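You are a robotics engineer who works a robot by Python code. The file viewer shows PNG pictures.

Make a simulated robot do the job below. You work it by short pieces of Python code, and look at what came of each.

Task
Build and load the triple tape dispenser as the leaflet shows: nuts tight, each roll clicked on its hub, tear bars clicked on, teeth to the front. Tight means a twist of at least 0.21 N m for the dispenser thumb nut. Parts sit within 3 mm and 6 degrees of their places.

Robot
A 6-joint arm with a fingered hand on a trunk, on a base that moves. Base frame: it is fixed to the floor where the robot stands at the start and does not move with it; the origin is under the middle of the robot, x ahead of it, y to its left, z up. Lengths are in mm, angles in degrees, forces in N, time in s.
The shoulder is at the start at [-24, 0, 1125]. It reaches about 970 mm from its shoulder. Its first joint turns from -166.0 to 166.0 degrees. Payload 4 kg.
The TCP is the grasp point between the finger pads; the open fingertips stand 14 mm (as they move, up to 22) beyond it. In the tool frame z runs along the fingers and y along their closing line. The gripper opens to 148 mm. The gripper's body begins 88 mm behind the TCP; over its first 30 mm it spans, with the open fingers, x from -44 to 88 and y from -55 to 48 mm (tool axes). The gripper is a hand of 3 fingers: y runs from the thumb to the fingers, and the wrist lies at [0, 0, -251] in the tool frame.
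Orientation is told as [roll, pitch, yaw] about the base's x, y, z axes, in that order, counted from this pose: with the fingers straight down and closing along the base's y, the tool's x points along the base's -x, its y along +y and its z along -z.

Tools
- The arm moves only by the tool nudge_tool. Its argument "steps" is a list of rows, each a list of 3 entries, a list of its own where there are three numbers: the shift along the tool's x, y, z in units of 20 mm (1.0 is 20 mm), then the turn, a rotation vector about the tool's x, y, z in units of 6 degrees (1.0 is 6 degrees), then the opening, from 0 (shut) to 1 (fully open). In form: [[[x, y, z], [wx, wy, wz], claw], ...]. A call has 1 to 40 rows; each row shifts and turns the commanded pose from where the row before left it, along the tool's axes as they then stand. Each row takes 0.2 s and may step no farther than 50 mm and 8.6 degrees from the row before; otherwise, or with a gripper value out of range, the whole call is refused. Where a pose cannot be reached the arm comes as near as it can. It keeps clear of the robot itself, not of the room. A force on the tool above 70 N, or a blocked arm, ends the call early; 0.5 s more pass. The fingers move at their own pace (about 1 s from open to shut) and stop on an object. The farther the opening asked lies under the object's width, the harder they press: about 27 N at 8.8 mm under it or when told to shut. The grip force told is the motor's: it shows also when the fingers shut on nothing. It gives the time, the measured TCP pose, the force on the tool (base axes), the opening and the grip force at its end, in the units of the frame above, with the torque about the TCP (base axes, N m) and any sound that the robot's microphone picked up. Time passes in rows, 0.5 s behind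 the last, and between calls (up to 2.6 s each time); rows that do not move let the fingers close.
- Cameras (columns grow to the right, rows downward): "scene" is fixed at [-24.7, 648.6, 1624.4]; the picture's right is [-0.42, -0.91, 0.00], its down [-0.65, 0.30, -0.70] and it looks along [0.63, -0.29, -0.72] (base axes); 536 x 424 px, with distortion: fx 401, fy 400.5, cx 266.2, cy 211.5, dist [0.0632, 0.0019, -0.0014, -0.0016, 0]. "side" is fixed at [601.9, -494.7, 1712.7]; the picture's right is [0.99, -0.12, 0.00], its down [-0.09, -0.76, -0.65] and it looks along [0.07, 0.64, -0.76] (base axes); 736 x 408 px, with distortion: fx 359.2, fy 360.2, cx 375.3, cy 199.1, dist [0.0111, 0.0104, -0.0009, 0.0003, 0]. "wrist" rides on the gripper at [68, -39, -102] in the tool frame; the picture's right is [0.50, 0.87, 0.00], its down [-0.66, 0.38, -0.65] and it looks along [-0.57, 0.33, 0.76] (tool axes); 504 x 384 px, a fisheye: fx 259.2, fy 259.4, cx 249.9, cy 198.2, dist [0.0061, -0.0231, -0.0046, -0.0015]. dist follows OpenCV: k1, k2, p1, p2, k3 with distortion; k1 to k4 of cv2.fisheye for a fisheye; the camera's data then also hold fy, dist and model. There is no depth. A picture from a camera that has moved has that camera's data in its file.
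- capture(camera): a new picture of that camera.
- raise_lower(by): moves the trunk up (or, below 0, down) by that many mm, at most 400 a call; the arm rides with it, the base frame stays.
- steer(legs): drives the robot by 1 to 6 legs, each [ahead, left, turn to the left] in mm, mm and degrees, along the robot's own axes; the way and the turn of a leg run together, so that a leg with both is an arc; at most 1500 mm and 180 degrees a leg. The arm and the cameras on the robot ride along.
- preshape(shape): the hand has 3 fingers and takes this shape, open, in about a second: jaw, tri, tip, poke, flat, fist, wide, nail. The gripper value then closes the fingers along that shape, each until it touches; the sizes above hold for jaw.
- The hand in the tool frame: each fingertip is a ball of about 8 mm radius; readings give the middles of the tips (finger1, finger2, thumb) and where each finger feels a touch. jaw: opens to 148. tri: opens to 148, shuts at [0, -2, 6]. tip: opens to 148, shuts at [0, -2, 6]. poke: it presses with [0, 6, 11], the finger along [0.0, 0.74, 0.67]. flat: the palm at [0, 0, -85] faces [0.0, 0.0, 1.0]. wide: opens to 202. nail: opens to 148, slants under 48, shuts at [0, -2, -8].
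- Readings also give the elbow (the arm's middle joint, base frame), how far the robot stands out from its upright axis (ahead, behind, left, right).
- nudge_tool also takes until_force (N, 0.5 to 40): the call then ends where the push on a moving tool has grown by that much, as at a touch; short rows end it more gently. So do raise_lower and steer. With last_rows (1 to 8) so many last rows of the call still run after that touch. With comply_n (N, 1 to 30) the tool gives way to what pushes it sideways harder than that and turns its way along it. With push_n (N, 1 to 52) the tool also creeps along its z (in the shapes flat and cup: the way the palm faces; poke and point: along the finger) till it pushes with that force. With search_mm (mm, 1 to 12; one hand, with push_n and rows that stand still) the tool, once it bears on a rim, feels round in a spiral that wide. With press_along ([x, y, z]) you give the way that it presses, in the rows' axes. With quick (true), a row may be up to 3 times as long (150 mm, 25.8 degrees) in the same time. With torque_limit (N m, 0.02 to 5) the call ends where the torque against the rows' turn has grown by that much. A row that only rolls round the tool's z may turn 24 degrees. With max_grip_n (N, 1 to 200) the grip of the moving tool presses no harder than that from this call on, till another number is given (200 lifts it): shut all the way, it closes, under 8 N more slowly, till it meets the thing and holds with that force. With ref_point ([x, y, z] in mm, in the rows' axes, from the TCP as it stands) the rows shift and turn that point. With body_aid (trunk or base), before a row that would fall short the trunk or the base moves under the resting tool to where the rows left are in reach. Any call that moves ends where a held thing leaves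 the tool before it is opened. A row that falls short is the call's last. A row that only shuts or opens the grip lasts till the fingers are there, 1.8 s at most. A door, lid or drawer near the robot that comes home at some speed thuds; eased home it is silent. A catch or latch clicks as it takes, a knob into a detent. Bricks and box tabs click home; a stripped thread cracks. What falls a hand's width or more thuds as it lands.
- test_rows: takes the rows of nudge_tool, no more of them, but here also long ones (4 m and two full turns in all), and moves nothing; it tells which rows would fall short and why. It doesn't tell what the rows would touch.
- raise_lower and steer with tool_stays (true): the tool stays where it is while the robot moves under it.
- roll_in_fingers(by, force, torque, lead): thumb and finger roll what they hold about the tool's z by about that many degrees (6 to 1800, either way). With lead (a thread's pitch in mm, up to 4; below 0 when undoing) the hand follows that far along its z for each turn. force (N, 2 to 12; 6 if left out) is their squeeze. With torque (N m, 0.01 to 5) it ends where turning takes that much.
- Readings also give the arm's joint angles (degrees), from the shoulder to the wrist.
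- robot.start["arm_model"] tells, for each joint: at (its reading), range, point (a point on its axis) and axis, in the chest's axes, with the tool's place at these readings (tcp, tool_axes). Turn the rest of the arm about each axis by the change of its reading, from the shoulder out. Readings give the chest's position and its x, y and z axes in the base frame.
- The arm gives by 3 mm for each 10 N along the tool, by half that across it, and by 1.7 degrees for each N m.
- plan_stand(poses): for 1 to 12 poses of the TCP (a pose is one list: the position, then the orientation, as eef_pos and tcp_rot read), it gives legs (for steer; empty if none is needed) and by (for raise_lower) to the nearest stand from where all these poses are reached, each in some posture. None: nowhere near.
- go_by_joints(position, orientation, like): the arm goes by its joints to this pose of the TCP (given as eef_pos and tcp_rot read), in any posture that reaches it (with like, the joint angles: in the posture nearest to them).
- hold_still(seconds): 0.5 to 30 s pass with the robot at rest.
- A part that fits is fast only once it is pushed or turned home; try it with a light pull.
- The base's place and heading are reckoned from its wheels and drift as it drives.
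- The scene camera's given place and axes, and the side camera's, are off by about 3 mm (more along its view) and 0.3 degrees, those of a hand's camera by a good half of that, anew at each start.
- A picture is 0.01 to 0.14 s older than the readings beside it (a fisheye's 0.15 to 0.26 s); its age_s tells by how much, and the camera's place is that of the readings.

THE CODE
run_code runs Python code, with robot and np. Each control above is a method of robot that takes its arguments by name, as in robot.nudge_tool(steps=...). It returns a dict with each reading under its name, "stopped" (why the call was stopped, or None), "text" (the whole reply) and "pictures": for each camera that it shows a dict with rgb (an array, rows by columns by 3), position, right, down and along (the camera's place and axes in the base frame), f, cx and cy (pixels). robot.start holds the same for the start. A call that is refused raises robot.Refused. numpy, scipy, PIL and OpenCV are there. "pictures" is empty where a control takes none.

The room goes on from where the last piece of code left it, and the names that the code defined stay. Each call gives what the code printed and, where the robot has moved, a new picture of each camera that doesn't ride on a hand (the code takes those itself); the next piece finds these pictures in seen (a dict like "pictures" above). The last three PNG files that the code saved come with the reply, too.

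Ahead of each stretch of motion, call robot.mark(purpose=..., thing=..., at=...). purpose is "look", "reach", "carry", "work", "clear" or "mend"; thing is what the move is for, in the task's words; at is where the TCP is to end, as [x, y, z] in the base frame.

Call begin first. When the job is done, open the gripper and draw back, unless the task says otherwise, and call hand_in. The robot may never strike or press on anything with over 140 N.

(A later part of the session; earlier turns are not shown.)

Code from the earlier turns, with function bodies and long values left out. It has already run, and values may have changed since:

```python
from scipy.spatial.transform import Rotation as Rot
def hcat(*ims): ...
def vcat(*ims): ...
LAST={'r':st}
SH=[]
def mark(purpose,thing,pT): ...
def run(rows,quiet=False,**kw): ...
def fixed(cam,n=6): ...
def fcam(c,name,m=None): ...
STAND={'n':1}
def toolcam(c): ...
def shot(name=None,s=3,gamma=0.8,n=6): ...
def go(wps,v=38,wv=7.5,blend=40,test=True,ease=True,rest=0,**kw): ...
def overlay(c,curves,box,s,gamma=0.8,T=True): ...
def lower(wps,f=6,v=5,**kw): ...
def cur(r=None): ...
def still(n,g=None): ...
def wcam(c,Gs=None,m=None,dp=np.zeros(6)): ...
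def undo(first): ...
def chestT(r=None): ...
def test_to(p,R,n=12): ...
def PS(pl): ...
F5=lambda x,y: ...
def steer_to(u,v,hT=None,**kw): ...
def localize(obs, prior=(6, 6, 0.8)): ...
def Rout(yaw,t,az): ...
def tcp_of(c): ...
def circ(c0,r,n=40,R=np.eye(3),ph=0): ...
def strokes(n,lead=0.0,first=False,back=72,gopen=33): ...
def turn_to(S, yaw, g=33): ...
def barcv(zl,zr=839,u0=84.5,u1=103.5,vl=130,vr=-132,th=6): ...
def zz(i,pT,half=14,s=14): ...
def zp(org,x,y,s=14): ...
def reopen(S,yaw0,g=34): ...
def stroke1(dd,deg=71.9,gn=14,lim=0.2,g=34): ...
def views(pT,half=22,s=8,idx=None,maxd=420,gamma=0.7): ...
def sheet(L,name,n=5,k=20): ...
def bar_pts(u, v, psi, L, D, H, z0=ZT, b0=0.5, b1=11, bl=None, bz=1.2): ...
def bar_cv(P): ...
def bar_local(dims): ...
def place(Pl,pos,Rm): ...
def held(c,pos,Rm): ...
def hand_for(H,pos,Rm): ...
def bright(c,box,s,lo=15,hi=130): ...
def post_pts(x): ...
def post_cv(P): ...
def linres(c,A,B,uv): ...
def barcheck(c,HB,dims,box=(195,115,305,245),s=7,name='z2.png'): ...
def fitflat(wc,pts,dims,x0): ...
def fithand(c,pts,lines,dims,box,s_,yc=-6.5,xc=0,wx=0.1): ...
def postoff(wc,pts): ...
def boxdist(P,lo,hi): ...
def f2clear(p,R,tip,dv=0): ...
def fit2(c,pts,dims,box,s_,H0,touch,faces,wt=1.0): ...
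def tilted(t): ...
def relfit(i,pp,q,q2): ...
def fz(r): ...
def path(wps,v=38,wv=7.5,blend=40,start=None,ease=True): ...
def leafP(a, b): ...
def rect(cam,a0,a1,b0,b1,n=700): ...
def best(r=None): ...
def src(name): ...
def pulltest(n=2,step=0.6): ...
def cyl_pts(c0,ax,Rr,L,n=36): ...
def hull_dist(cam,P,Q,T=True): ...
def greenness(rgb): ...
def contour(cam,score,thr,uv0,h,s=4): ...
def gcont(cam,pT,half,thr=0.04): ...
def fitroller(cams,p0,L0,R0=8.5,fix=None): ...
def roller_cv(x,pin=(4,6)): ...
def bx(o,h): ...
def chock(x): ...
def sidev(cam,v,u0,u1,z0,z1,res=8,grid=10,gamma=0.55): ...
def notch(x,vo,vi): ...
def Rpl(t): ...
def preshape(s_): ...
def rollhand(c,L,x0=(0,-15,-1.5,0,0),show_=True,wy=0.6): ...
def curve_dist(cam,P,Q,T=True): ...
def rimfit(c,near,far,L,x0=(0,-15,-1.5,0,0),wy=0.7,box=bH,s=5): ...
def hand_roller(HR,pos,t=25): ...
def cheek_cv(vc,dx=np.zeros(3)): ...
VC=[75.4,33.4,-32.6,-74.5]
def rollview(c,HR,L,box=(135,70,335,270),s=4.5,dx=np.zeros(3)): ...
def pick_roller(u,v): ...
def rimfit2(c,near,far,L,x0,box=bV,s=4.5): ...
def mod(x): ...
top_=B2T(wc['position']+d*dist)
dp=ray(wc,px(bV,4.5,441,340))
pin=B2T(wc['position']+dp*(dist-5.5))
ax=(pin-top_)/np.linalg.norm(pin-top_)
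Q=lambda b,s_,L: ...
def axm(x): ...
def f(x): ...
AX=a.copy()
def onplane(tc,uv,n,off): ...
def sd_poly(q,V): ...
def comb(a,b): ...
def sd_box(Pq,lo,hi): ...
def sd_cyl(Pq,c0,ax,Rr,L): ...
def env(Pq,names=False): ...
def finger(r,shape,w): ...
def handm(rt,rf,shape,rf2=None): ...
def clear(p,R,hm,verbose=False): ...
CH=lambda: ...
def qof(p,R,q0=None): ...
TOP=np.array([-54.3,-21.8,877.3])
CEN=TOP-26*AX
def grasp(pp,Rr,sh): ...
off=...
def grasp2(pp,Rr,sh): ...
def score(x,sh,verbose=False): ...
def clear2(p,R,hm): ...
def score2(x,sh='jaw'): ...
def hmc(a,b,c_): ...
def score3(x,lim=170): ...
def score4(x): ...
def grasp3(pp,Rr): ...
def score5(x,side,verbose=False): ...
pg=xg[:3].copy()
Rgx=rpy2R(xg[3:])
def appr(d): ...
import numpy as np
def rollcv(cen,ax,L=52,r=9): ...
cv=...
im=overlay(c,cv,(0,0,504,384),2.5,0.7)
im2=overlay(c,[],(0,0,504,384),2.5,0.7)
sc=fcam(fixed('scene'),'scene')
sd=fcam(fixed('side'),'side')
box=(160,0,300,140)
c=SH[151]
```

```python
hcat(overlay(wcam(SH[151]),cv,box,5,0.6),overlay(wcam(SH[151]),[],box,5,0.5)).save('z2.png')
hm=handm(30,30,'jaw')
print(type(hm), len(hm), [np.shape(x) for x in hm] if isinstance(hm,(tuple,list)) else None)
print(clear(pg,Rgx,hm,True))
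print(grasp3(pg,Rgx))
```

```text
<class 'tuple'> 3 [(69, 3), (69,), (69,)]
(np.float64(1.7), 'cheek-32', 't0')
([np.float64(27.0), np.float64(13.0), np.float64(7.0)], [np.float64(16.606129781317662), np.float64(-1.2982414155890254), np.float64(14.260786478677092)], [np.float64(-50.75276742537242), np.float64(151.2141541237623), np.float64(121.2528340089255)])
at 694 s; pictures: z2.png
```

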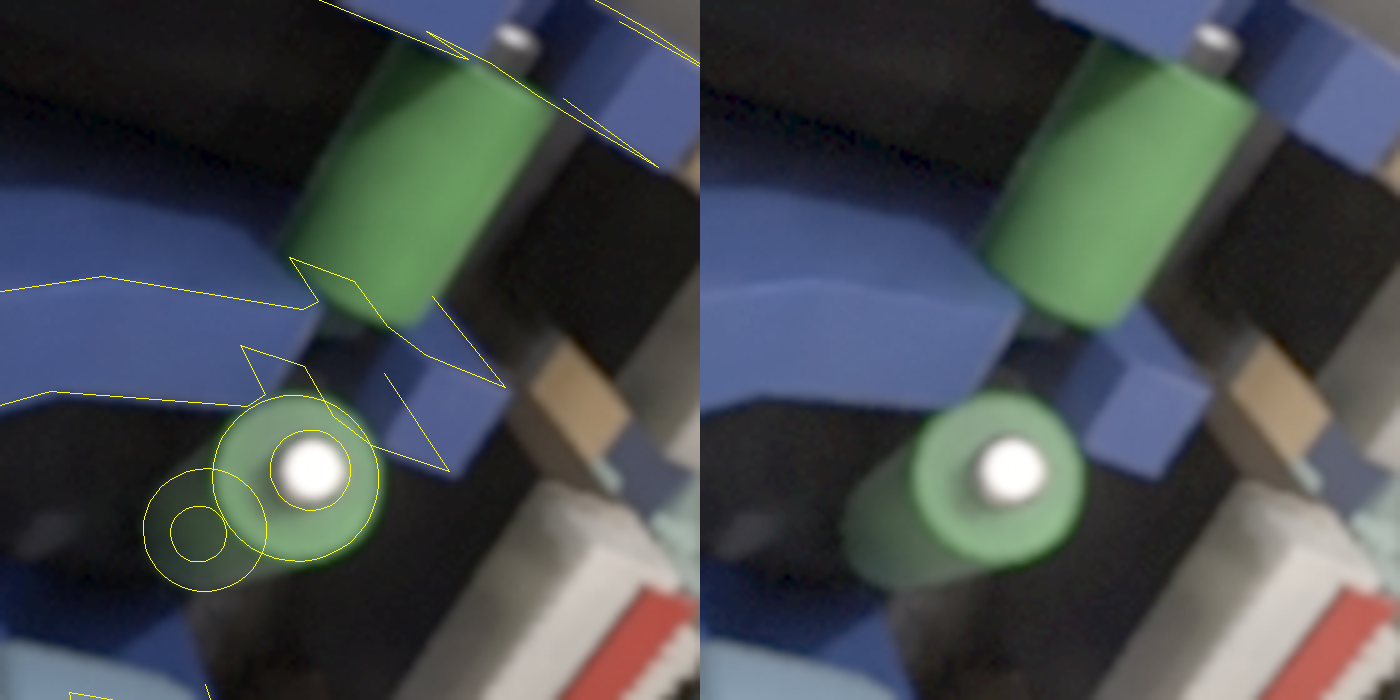

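```python
dA=np.array([0.5,0.1,0.86]);dA/=np.linalg.norm(dA)
Rz=lambda a:Rot.from_euler('z',a,degrees=True).as_matrix()
pfree=pg+120*dA;Rfree=Rgx@Rz(-30)
print(pfree,qof(pfree,Rfree),qof(pg,Rgx))
for s in [0,3,6,10,15,20,30,45,60,90,120]:
    print(s,clear(pg+s*dA,Rgx,hm,True),qof(pg+s*dA,Rgx))
print(clear(pfree,Rfree,handm(82,82,'jaw'),True))
print(min(clear(pfree,Rfree@Rz(-a),handm(82,82,'jaw')) for a in range(0,331,15)))
test_to(pfree,Rfree)
print(hm[0][:,2].min(),hm[2])
```

```text
[ -2.24   1.01 981.8 ] (array([  4.31,  35.56,  93.79, -25.05,  86.31, 154.34]), np.float64(0.0011061752019058684)) (array([  6.36,  41.86, 105.58, -28.09,  69.49, 191.34]), np.float64(0.0024620969418637983))
0 (np.float64(1.7), 'cheek-32', 't0') (array([  6.36,  41.86, 105.58, -28.09,  69.49, 191.34]), np.float64(0.0024620969418637983))
3 (np.float64(2.0), 'cheek-32', 't0') (array([  6.3 ,  41.64, 105.36, -27.98,  69.89, 191.15]), np.float64(0.0021226001116435044))
6 (np.float64(2.3), 'cheek-32', 't0') (array([  6.25,  41.42, 105.14, -27.87,  70.29, 190.96]), np.float64(0.001807495742840226))
10 (np.float64(2.7), 'cheek-32', 't0') (array([  6.18,  41.13, 104.84, -27.72,  70.83, 190.71]), np.float64(0.001425281022479818))
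15 (np.float64(3.2), 'cheek-32', 't0') (array([  6.08,  40.78, 104.46, -27.55,  71.51, 190.39]), np.float64(0.0010125191398293553))
20 (np.float64(3.7), 'cheek-32', 't0') (array([  5.99,  40.44, 104.06, -27.37,  72.19, 190.08]), np.float64(0.0006898052710489465))
30 (np.float64(4.7), 'cheek-32', 't0') (array([  5.82,  39.78, 103.23, -27.05,  73.56, 189.47]), np.float64(0.0005162178023685287))
45 (np.float64(7.2), 'cheek-32', 't0') (array([  5.55,  38.87, 101.91, -26.6 ,  75.63, 188.58]), np.float64(0.0009495446926434488))
60 (np.float64(10.2), 'cheek-32', 't1') (array([  5.29,  38.03, 100.49, -26.2 ,  77.72, 187.7 ]), np.float64(0.0012580050377529487))
90 (np.float64(26.8), 'cheek-32', 't0') (array([  4.79,  36.62,  97.35, -25.54,  81.97, 186.  ]), np.float64(0.0009361544247571387))
120 (np.float64(51.1), 'cheek-32', 't0') (array([  4.31,  35.55,  93.79, -25.05,  86.3 , 184.34]), np.float64(0.0011892424947517895))
(np.float64(6.1), 'cheek33', 't0')
6.128642393898279
every row is in reach
-251.0 ['t0', 't1', 't2', 't3', 't4', 't5', 't6', 't7', 't8', 't9', 't10', 't11', 't12', 't13', 't14', 't15', 't16', 'a0', 'a1', 'a2', 'a3', 'a4', 'a5', 'a6', 'a7', 'a8', 'a9', 'a10', 'a11', 'a12', 'a13', 'a14', 'a15', 'a16', 'b0', 'b1', 'b2', 'b3', 'b4', 'b5', 'b6', 'b7', 'b8', 'b9', 'b10', 'b11', 'b12', 'b13', 'b14', 'b15', 'b16', 'palm', 'palm', 'palm', 'palm', 'palm', 'palm', 'palm', 'palm', 'palm', 'palm', 'palm', 'palm', 'palm', 'cam', 'cam', 'neck', 'neck', 'wrist']
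at 694 s; pictures: scene, side
```

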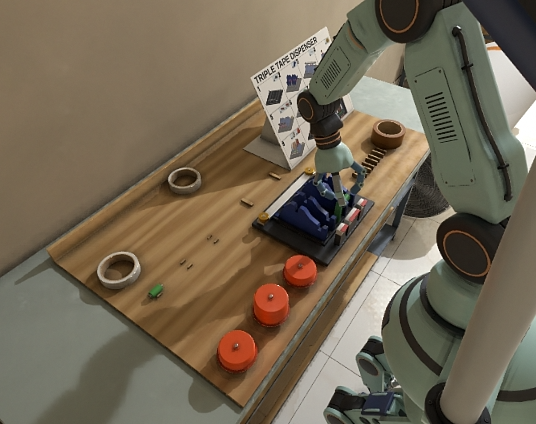

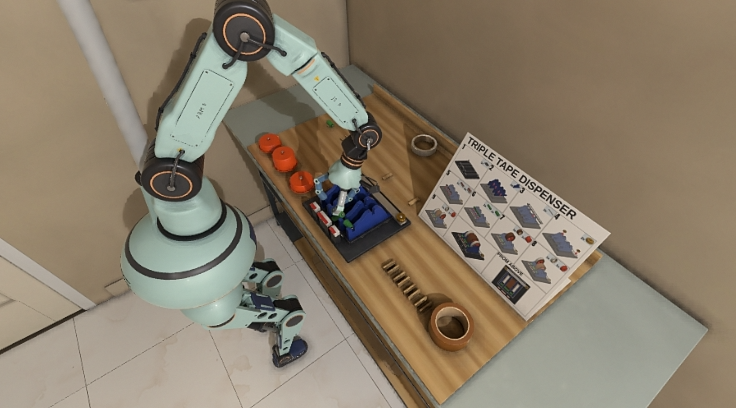

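```python
mark('mend','long roller',pg)
pfree=pg+125*dA;Rfree=Rgx@Rz(-24)
p0,R0_c=cur()
r=go([(p0+[8,0,35],None,None),(pfree,Rfree,None)],blend=25)
print(cur(),LAST['r']['joint angles'])
preshape('jaw')
rows=[[[0,0,0],[0,0,-330/14/6],44/148.]]*14
print(robot.test_rows(steps=rows)['text'].split('\n')[0])
r=run(rows)
print(cur(),r['joint angles'],r['fingertips'])
```

```text
t 696.1 T pos [  0.9   2.2 986.1] rpy [ 48.9   2.6 115.9] F(T) [-0.5  0.4  0.8] M(T) [-0.04 -0.02  0.03] w 48.4 grip 0.2 stop: None
   tips [[26.7, 15.9, -7.9], [-27.9, 15.3, -8.4], [0.2, -31.8, -8.7]] q [4.0, 35.5, 0.0, 93.0, -24.9, 87.3, 160.1] {"joints allow a turn about the tool's z of": [10.0, -330.0], 'stops so far': 1}
(array([  0.94,   2.17, 986.13]), array([[ 0.44, -0.61, -0.66],
       [-0.9 , -0.26, -0.36],
       [ 0.05,  0.75, -0.66]])) [4.0, 35.5, 0.0, 93.0, -24.9, 87.3, 160.1]
t 697.0 T pos [  0.7   1.7 986.3] rpy [ 48.8   2.7 115.9] F(T) [-0.4  0.8  0.1] M(T) [ 0.04  0.03 -0.01] w 139.1 grip 0.0 stop: None
   tips [[69.0, 39.4, 5.7], [-68.4, 38.9, 6.7], [-0.4, -80.1, 6.2]] q [4.1, 35.4, 0.0, 93.1, -24.9, 87.2, 160.1] {'stops so far': 1}
every row is in reach
t 700.3 T pos [  0.1   0.5 986. ] rpy [43.5 24.6 94.8] F(T) [-0.3 -0.2  0.1] M(T) [ 0.02 -0.   -0.01] w 43.1 grip 0.0 stop: None
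   tips [[25.8, 14.7, 6.3], [-26.7, 15.3, 6.3], [0.2, -30.0, 6.4]] q [4.2, 35.4, 0.0, 93.2, -25.0, 87.1, -170.1] {"joints allow a turn about the tool's z of": [340.0, 0.0], 'stops so far': 1}
(array([  0.15,   0.55, 986.02]), array([[ 0.08, -0.75, -0.66],
       [-0.91,  0.22, -0.36],
       [ 0.42,  0.63, -0.66]])) [4.2, 35.4, 0.0, 93.2, -25.0, 87.1, -170.1] [[25.8, 14.7, 6.3], [-26.7, 15.3, 6.3], [0.2, -30.0, 6.4]]
at 700 s; pictures: scene, side
```

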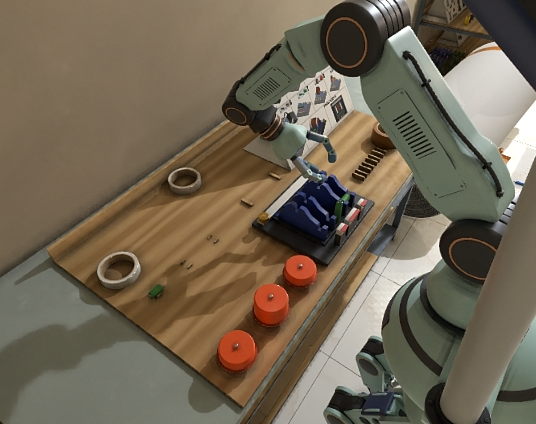

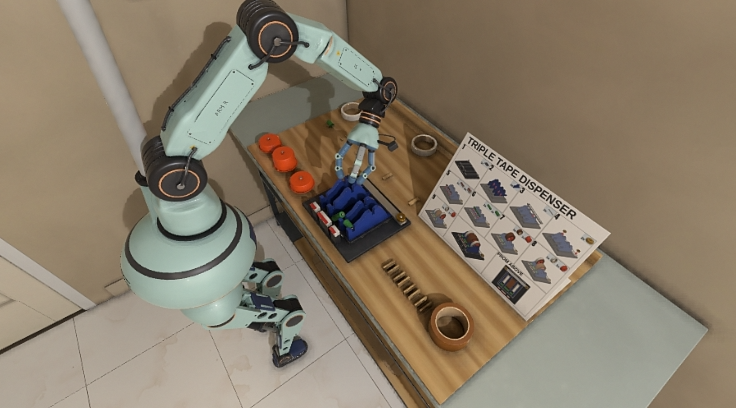

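```python
r=go([(pg+40*dA,Rgx@Rz(2.5),None)],v=25)
c=shot();cw=wcam(c)
cv=rollcv(CEN,AX)
for vc in VC[1:3]: cv+=cheek_cv(vc)
box=(130,0,380,270)
hcat(overlay(cw,cv,box,3.2,0.6),overlay(cw,[],box,3.2,0.5)).save('z2.png')
```

```text
t 701.8 T pos [-42.3  -5.4 911.5] rpy [44.5 22.3 97. ] F(T) [0.4 0.2 0.9] M(T) [0.01 0.02 0.  ] w 43.1 grip 0.1 stop: None
   tips [[25.8, 14.7, 6.3], [-26.7, 15.3, 6.3], [0.2, -30.0, 6.4]] q [5.5, 39.2, 0.0, 102.5, -26.5, 74.9, -168.3] {"joints allow a turn about the tool's z of": [340.0, 0.0], 'stops so far': 1}
shot 152 6 cam [692.8 202.9 978.9]
at 702 s; pictures: scene, side, z2.png
```

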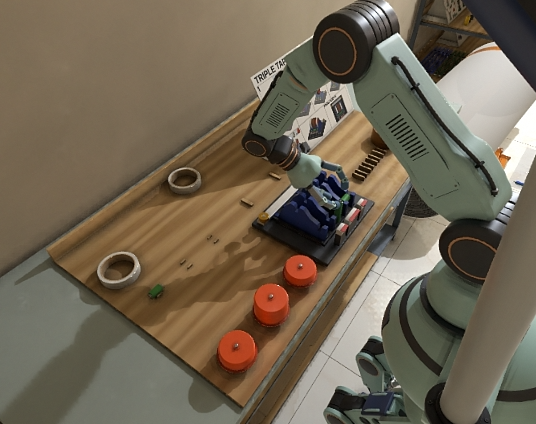

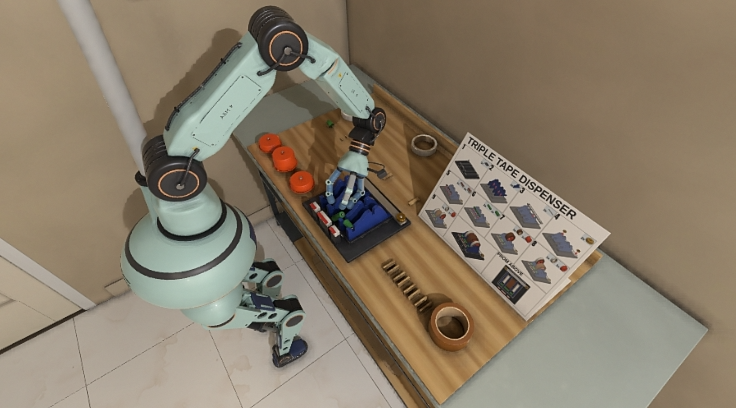

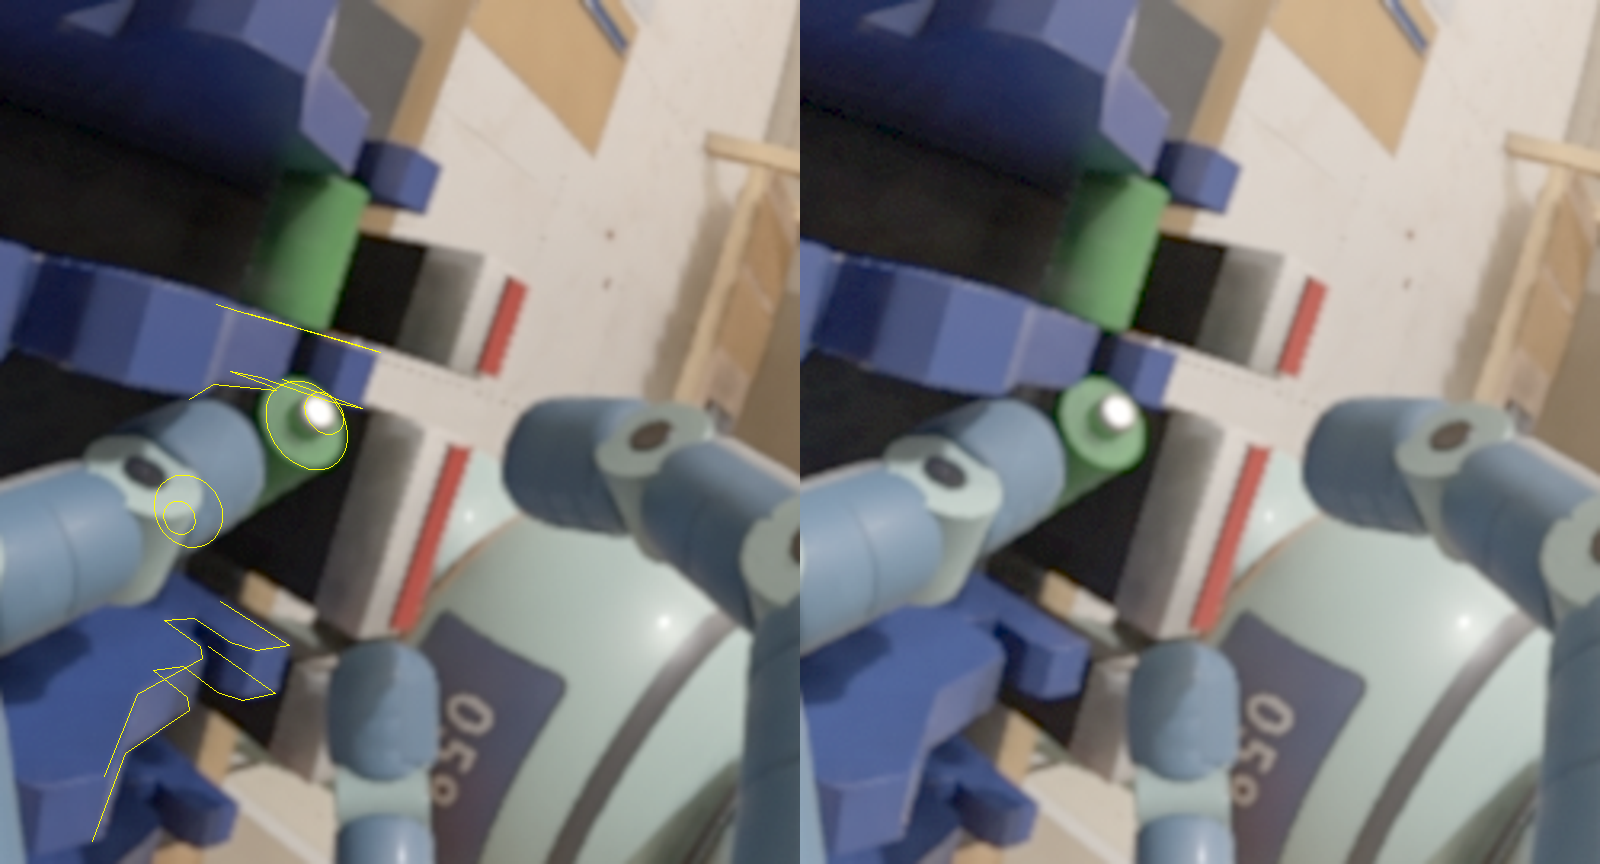

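```python
print(tcp_of(SH[-1])[0],pg+40*dA)
cw1=wcam(SH[151]);cw2=wcam(SH[152])
box=(185,100,265,180)
hcat(overlay(cw2,rollcv(CEN,AX),box,10,0.55),overlay(cw2,[],box,10,0.45)).save('z2.png')
# fingertip ball positions at the grip
def tipsT(p,R,rt,rf,z=6.2,rf2=None):
    rf2=rf if rf2 is None else rf2
    L=np.array([[0,-rt,z],[rf*.866,rf*.5,z],[-rf2*.866,rf2*.5,z]]);return p+L@R.T
def sr(P):
    d=P-TOP;s=-d@AX;return s,np.linalg.norm(d+np.outer(s,AX),axis=1)
for s in [40,30,20,15,10,5,0]:
    P=tipsT(pg+s*dA,Rgx,30,30);print(s,P.round(1).tolist(),np.round(sr(P),1).tolist())
```

```text
[-42.61  -5.28 911.44] [-42.25  -6.99 912.99]
40 [[-24.3, -13.2, 888.9], [-53.5, -31.2, 927.9], [-61.3, 16.8, 909.8]] [[-11.2, -44.5, -0.0], [31.4, 26.0, 50.9]]
30 [[-29.3, -14.2, 880.3], [-58.5, -32.2, 919.3], [-66.3, 15.8, 901.2]] [[-4.0, -37.3, 7.2], [26.0, 22.4, 45.6]]
20 [[-34.3, -15.2, 871.7], [-63.5, -33.2, 910.7], [-71.3, 14.8, 892.6]] [[3.3, -30.1, 14.4], [21.5, 20.7, 40.7]]
15 [[-36.8, -15.7, 867.4], [-66.0, -33.7, 906.4], [-73.8, 14.3, 888.3]] [[6.9, -26.5, 18.0], [19.8, 20.7, 38.5]]
10 [[-39.3, -16.2, 863.1], [-68.5, -34.2, 902.1], [-76.3, 13.8, 884.0]] [[10.5, -22.9, 21.6], [18.6, 21.2, 36.5]]
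5 [[-41.8, -16.7, 858.8], [-71.0, -34.7, 897.8], [-78.8, 13.3, 879.7]] [[14.1, -19.3, 25.2], [18.0, 22.3, 34.7]]
0 [[-44.3, -17.2, 854.5], [-73.5, -35.2, 893.5], [-81.3, 12.8, 875.4]] [[17.7, -15.7, 28.8], [18.1, 23.8, 33.2]]
at 702 s; pictures: z2.png
```

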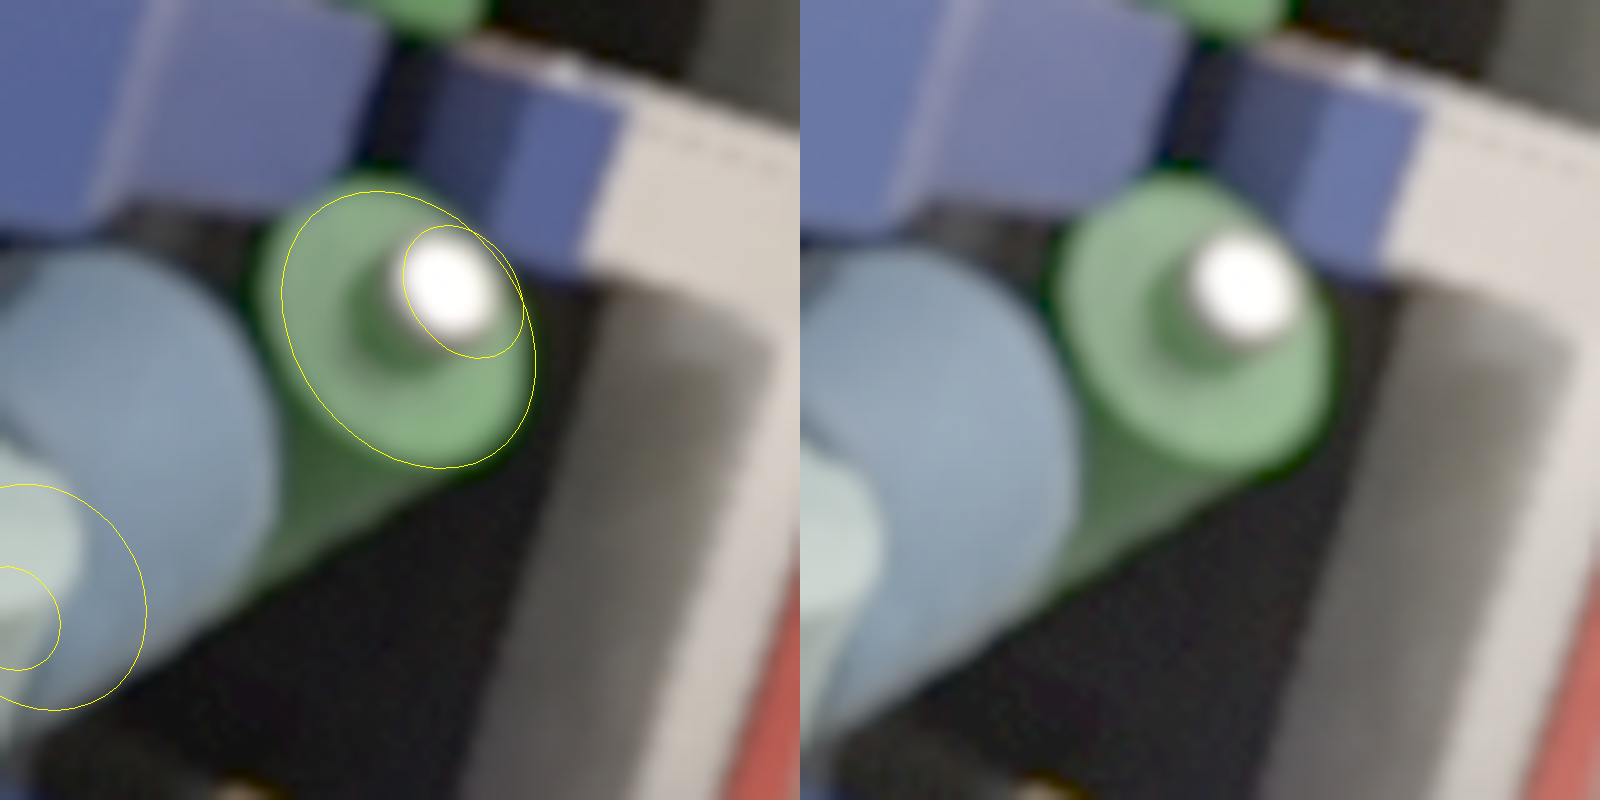

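```python
def clear_all(p,R,hm,k=6):
    P=p+hm[0]@R.T
    d,nm=env(P,True)
    d=np.asarray(d)-hm[1]
    i=np.argsort(d)[:k]
    return [(hm[2][j],nm[j] if not isinstance(nm,str) else nm,round(float(d[j]),1)) for j in i]
try:
    print(clear_all(pg,Rgx,hm))
except Exception as e:
    print('ERR',e); o=env(pg+hm[0]@Rgx.T,True);print(type(o),[np.shape(x) for x in o],o[1][:20])
print(hm[1])
```

```text
ERR too many values to unpack (expected 2)
Traceback (most recent call last):
  File "code285", line 10, in <module>
    print('ERR',e); o=env(pg+hm[0]@Rgx.T,True);print(type(o),[np.shape(x) for x in o],o[1][:20])
                                                                                      ~^^^
KeyError: 1
at 702 s; pictures: none, as the robot has not moved
```

```python
def clear_all(p,R,hm,k=6,skip=()):
    P=p+hm[0]@R.T
    o=env(P,True);L=[]
    for n_,d in o.items():
        if n_ in skip: continue
        d=np.asarray(d)-hm[1]
        for grp in ['t','a','b','palm','cam','neck','wrist']:
            idx=[j for j,x in enumerate(hm[2]) if x.rstrip('0123456789')==grp]
            j=idx[int(np.argmin(d[idx]))];L.append((round(float(d[j]),1),hm[2][j],n_))
    return sorted(L)[:k]
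print(list(env(pg[None],True).keys()))
for d_ in [(0,0,0),(1.2,0.8,0),(1.2,0.8,0.8),(1.5,1,1.5)]:
    print(d_,clear_all(pg+d_,Rgx,hm),grasp3(pg+d_,Rgx))
print(hm[1])
```

```text
['cheek75', 'cheek33', 'cheek-32', 'cheek-74', 'bar54', 'bar0', 'bar-53', 'base', 'clamp', 'table', 'rollerR']
(0, 0, 0) [(1.7, 't0', 'cheek-32'), (1.9, 'palm', 'cheek33'), (2.1, 'b2', 'cheek33'), (3.8, 'b0', 'bar0'), (4.0, 't15', 'cheek33'), (8.8, 'b4', 'bar54')] ([np.float64(27.0), np.float64(13.0), np.float64(7.0)], [np.float64(16.606129781317662), np.float64(-1.2982414155890254), np.float64(14.260786478677092)], [np.float64(-50.75276742537242), np.float64(151.2141541237623), np.float64(121.2528340089255)])
(1.2, 0.8, 0) [(1.0, 'b2', 'cheek33'), (1.8, 'palm', 'cheek33'), (2.5, 't0', 'cheek-32'), (3.3, 't15', 'cheek33'), (5.0, 'b0', 'bar0'), (9.4, 'b4', 'bar54')] ([np.float64(27.0), np.float64(15.0), np.float64(8.0)], [np.float64(16.787163341395313), np.float64(-2.84596966699646), np.float64(15.059259484413815)], [np.float64(-46.344853564156566), np.float64(150.03828202188672), np.float64(115.49898650818145)])
(1.2, 0.8, 0.8) [(1.6, 'b2', 'cheek33'), (2.5, 't0', 'cheek-32'), (2.6, 'palm', 'cheek33'), (3.7, 't15', 'cheek33'), (5.0, 'b0', 'bar0'), (9.8, 'b4', 'bar54')] ([np.float64(27.0), np.float64(14.0), np.float64(7.0)], [np.float64(16.176320127273645), np.float64(-2.5924319753755896), np.float64(13.830976824633074)], [np.float64(-45.038925449163045), np.float64(147.3099322471484), np.float64(115.4877970859215)])
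(1.5, 1, 1.5) [(1.9, 'b2', 'cheek33'), (2.7, 't0', 'cheek-32'), (3.3, 'palm', 'cheek33'), (4.0, 't15', 'cheek33'), (5.3, 'b0', 'bar0'), (10.3, 'b4', 'bar54')] ([np.float64(27.0), np.float64(14.0), np.float64(7.0)], [np.float64(15.687090704936534), np.float64(-3.0816613977127005), np.float64(13.341747402295962)], [np.float64(-42.80021334399381), np.float64(145.00885097599198), np.float64(113.58031139052692)])
[ 8.   8.3  8.8  9.2  9.7  9.5  9.5  9.5  9.5 10.7 10.5 10.5 10.5 10.5 10.5 10.5 10.5  8.   8.3  8.8  9.2  9.7  9.5  9.5  9.5  9.5 10.7 10.5 10.5 10.5 10.5
 10.5 10.5 10.5  8.   8.3  8.8  9.2  9.7  9.5  9.5  9.5  9.5 10.7 10.5 10.5 10.5 10.5 10.5 10.5 10.5 18.  18.  18.  18.  18.  18.  18.  18.  18.  18.  18.
 18.  18.  20.  20.  42.  42.  62. ]
at 702 s; pictures: none, as the robot has not moved
```

```python
pg2=pg+[1.2,0.7,0.5]
r=lower([(pg2+25*dA,Rgx@Rz(0.8),None),(pg2+12*dA,Rgx,None)],f=1.8,v=4)
c=shot();cw=wcam(c);print(tcp_of(c)[0],pg2+12*dA)
box=(150,60,350,270)
hcat(overlay(cw,cv,box,4,0.6),overlay(cw,[],box,4,0.5)).save('z2.png')
```

```text
t 703.5 T pos [-55.3  -9.3 891. ] rpy [44.9 20.4 98.8] F(T) [-0.4  0.6 -0.5] M(T) [ 0.03 -0.01 -0.02] w 43.1 grip 0.1 stop: None
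   tips [[25.8, 14.7, 6.3], [-26.7, 15.3, 6.3], [0.2, -30.0, 6.4]] q [6.1, 40.6, 0.0, 104.7, -27.4, 71.3, -169.3] {"joints allow a turn about the tool's z of": [340.0, 0.0], 'stops so far': 1}
shot 153 6 cam [686.1 196.3 955.6]
[-55.09  -9.   890.84] [-55.06  -9.09 889.4 ]
at 704 s; pictures: scene, side, z2.png
```

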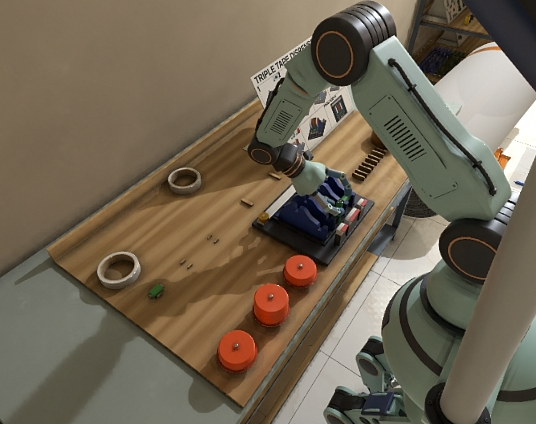

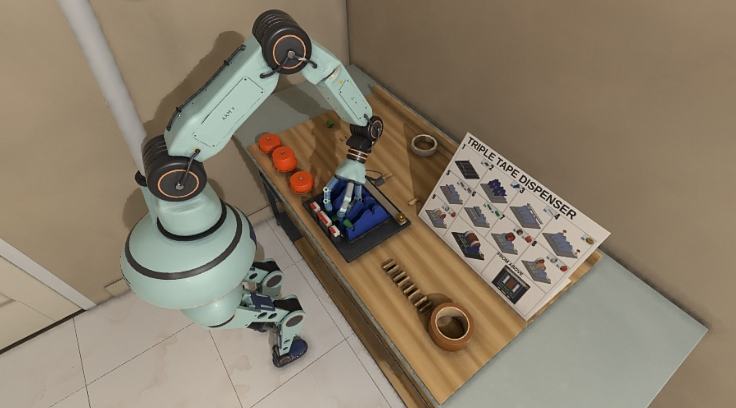

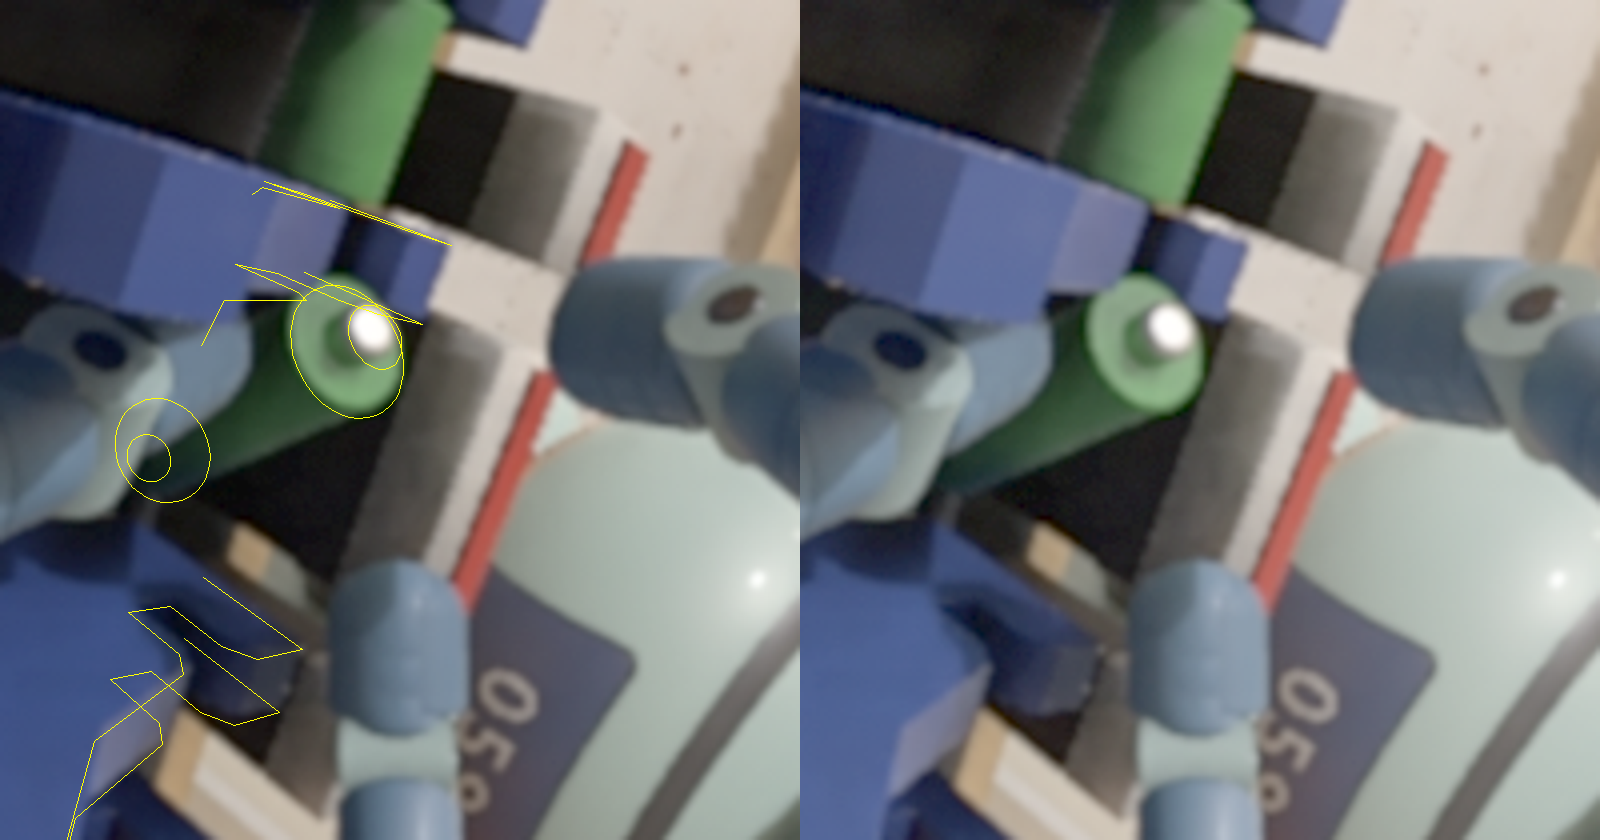

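```python
r=lower([(pg2,Rgx,None)],f=1.6,v=2.5)
c=shot();cw=wcam(c);print(tcp_of(c)[0],pg2)
print({k:v for k,v in r.items() if 'touch' in k or 'feel' in k})
hcat(overlay(cw,cv,box,4,0.6),overlay(cw,[],box,4,0.45)).save('z2.png')
```

```text
t 705.2 T pos [-60.7 -10.9 879.3] rpy [45.3 20.5 99.4] F(T) [-0.2  1.1 -0.5] M(T) [ 0.    0.01 -0.02] w 43.1 grip 0.1 stop: None
   tips [[25.8, 14.7, 6.3], [-26.7, 15.3, 6.3], [0.2, -30.0, 6.4]] q [6.0, 42.0, 0.0, 105.3, -28.3, 69.9, -168.4] {"joints allow a turn about the tool's z of": [340.0, 0.0], 'stops so far': 1}
shot 154 6 cam [682.5 193.8 943.3]
[-60.4  -10.66 879.05] [-61.06 -10.29 879.08]
{}
at 705 s; pictures: scene, side, z2.png
```

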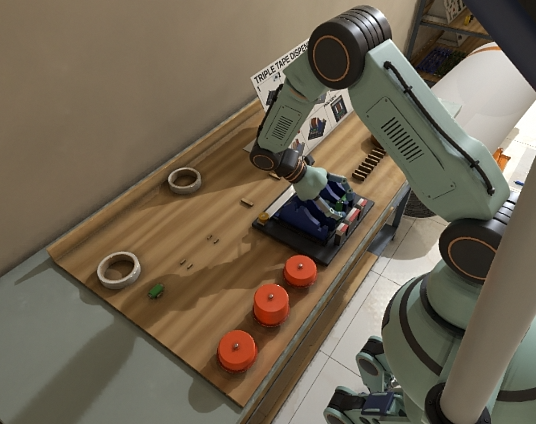

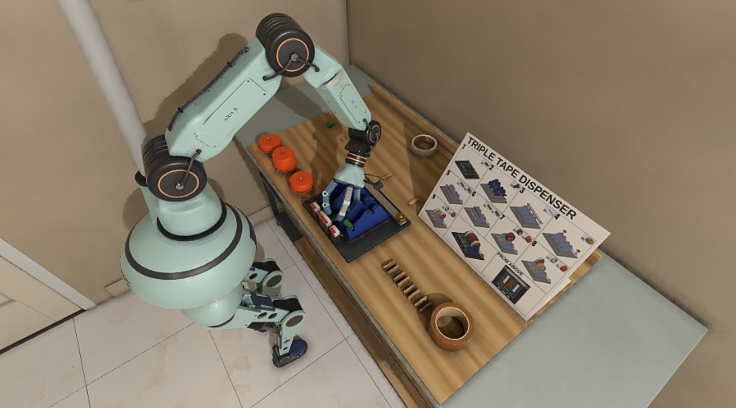

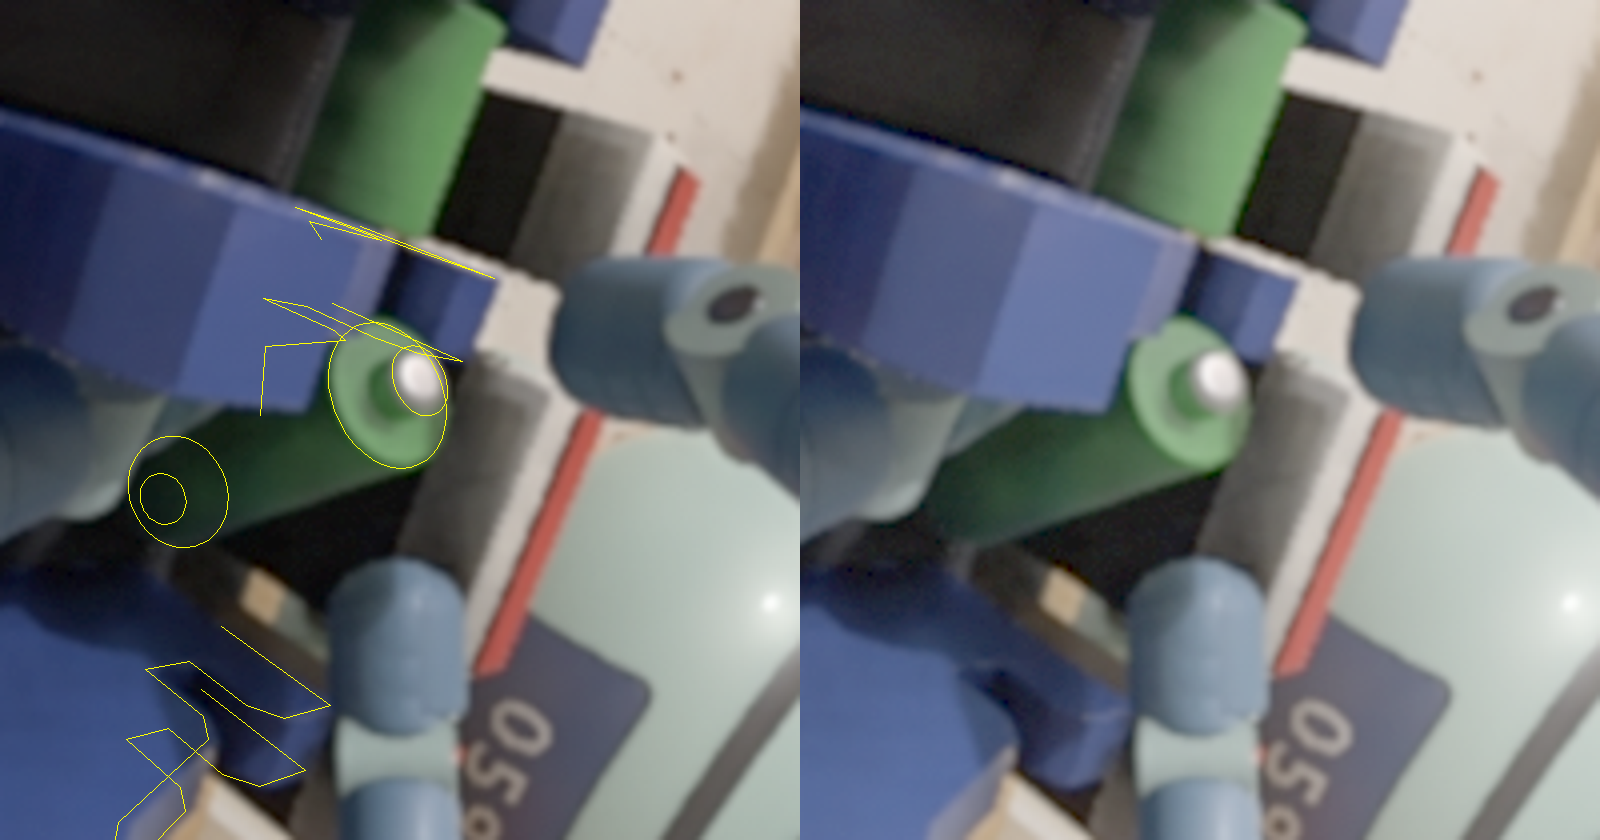

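```python
r=run(still(3,0),max_grip_n=7)
print(r['text'])
c=shot();cw=wcam(c)
hcat(overlay(cw,cv,box,4,0.6),overlay(cw,[],box,4,0.45)).save('z2.png')
```

```text
t 706.9 T pos [-60.7 -10.6 879.2] rpy [45.3 20.5 99.4] F(T) [-0.5  0.2  1.4] M(T) [ 0.01 -0.    0.01] w 17.9 grip 7.3 stop: None
   tips [[13.3, 8.9, 4.7], [-14.9, 9.0, 5.4], [0.4, -15.0, 6.6]] q [6.0, 42.0, 0.0, 105.3, -28.2, 69.9, -168.4] {'mean force': [0.14, -0.06, 0.19], 'touch': [[10.3, 4.7, 2.7], [-11.9, 4.7, 7.1], [-2.0, -9.6, 6.1]], "joints allow a turn about the tool's z of": [340.0, 0.0], 'stops so far': 1}
time: 706.9
eef_pos: [574.0, 165.4, 879.3]
tcp_rot: [45.3, 20.5, 129.5]
wrist_force: [-0.5, -0.1, 1.4]
mean force: [0.14, -0.06, 0.19]
torque: [0.01, 0.0, 0.01]
gripper_width: 17.9
finger_force: 7.3
shape: jaw
fingertips: [[13.3, 8.9, 4.7], [-14.9, 9.0, 5.4], [0.4, -15.0, 6.6]]
touch: [[10.3, 4.7, 2.7], [-11.9, 4.7, 7.1], [-2.0, -9.6, 6.1]]
joint angles: [6.0, 42.0, 0.0, 105.3, -28.2, 69.9, -168.4]
elbow: [503.6, 264.4, 1336.4]
joints allow a turn about the tool's z of: [340.0, 0.0]
trunk travel left (down, up): [-275.0, 42.0]
robot x, y, heading: [237.8, 157.4, 27.8]
stands out: [528.0, 278.0, 334.0, 260.0]
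chest position: [189.4, 133.1, 1130.5]
chest axes: [[0.8768, 0.4624, -0.1322], [-0.4665, 0.8845, 0.0], [0.117, 0.0617, 0.9912]]
stops so far: 1
shot 155 6 cam [682.6 193.8 943.4]
at 707 s; pictures: scene, side, z2.png
```

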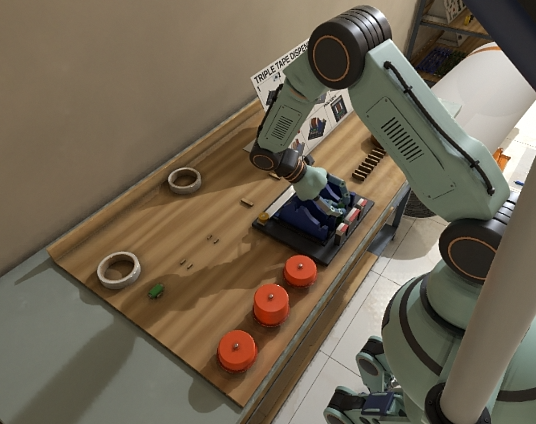

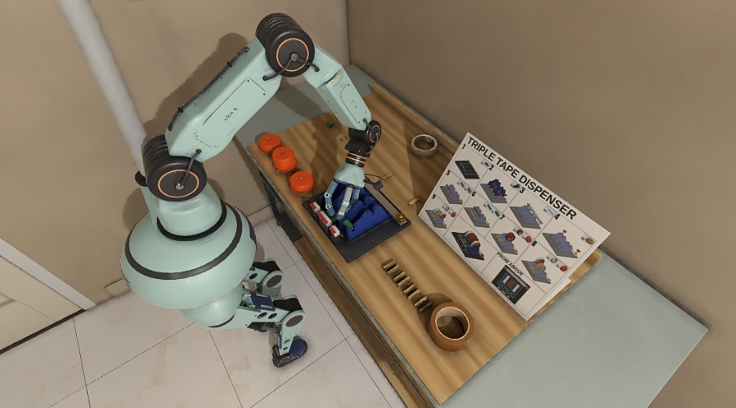

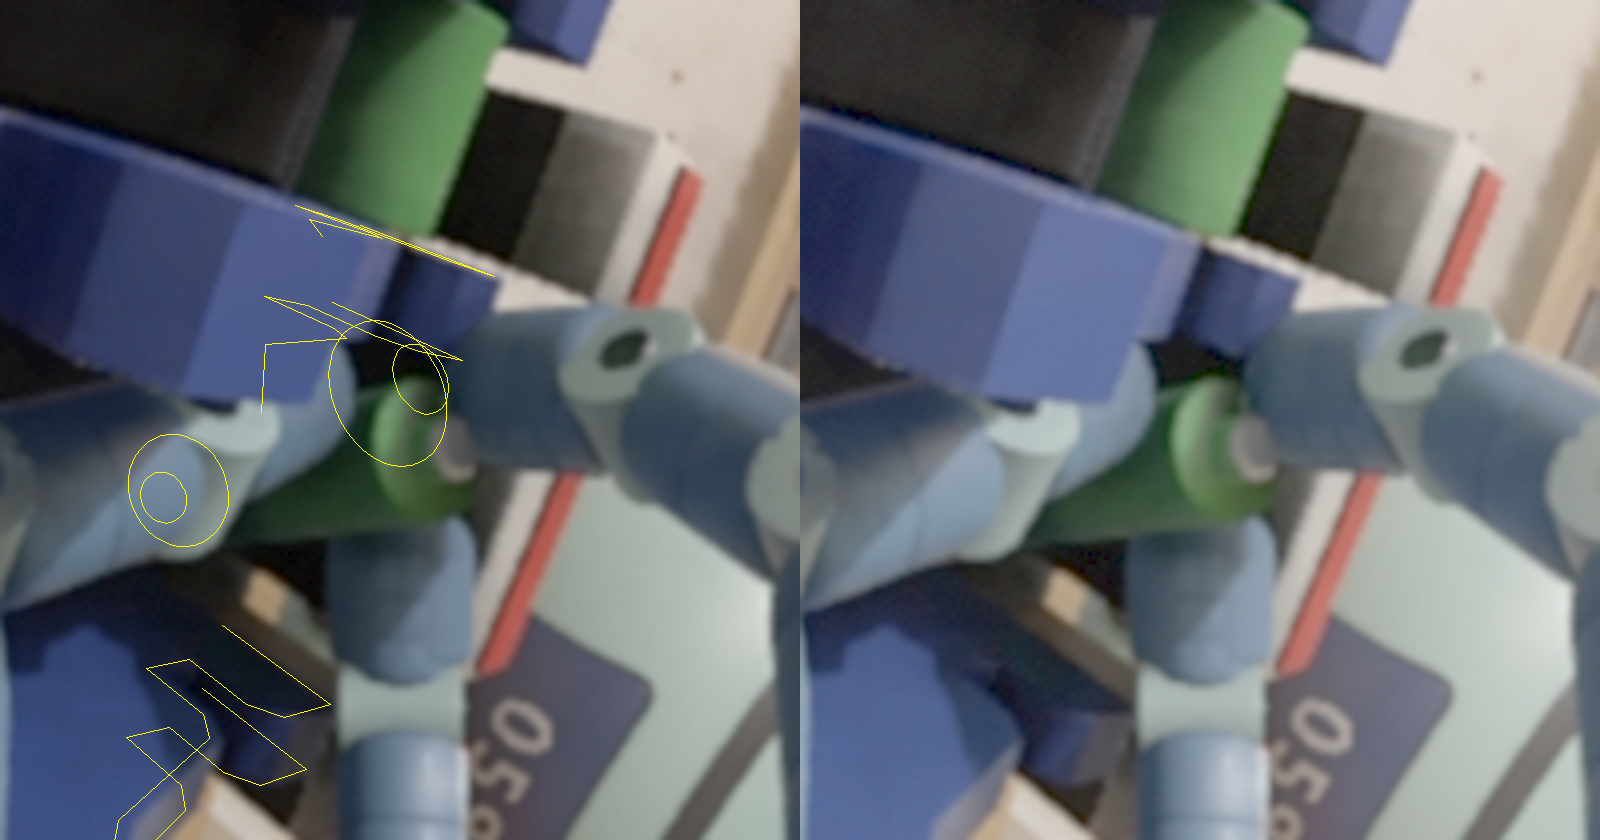

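```python
from scipy.optimize import least_squares
c=SH[-1];tc=toolcam(c)
box2=(200,135,290,215)
def rollT(x,L=52):  # x: top centre(3), azimuth, elevation of the axis (pointing to the top) in the tool frame
    a=np.array([np.cos(x[3])*np.cos(x[4]),np.sin(x[3])*np.cos(x[4]),np.sin(x[4])]);return x[:3]-L/2*a,a
pc_,Rc_=tcp_of(c)
print('old in tool',Rc_.T@(TOP-pc_),Rc_.T@AX)
overlay(tc,[],box2,12,0.45,T=False).save('z2.png')
hmc_=handm(15,16,'jaw',17.4)
for s in [0,5,10,20,30,45]: print(s,clear_all(pc_+s*dA,Rc_,hmc_,3))
```

```text
old in tool [10.8  -7.16  1.24] [ 0.86  0.25 -0.45]
0 [(2.0, 'palm', 'cheek33'), (2.7, 'b4', 'cheek33'), (3.6, 'a0', 'cheek-32')]
5 [(4.7, 't0', 'cheek-32'), (4.7, 't14', 'cheek33'), (6.3, 'palm', 'cheek33')]
10 [(5.2, 't0', 'cheek-32'), (6.5, 't13', 'cheek33'), (10.5, 'b3', 'cheek33')]
20 [(7.5, 't0', 'cheek-32'), (9.1, 't12', 'cheek33'), (18.1, 'b3', 'cheek33')]
30 [(10.2, 't4', 'cheek-32'), (11.9, 't11', 'cheek33'), (25.6, 'b2', 'cheek33')]
45 [(12.5, 't4', 'cheek-32'), (16.1, 't9', 'cheek33'), (35.3, 'b1', 'cheek33')]
at 707 s; pictures: z2.png
```

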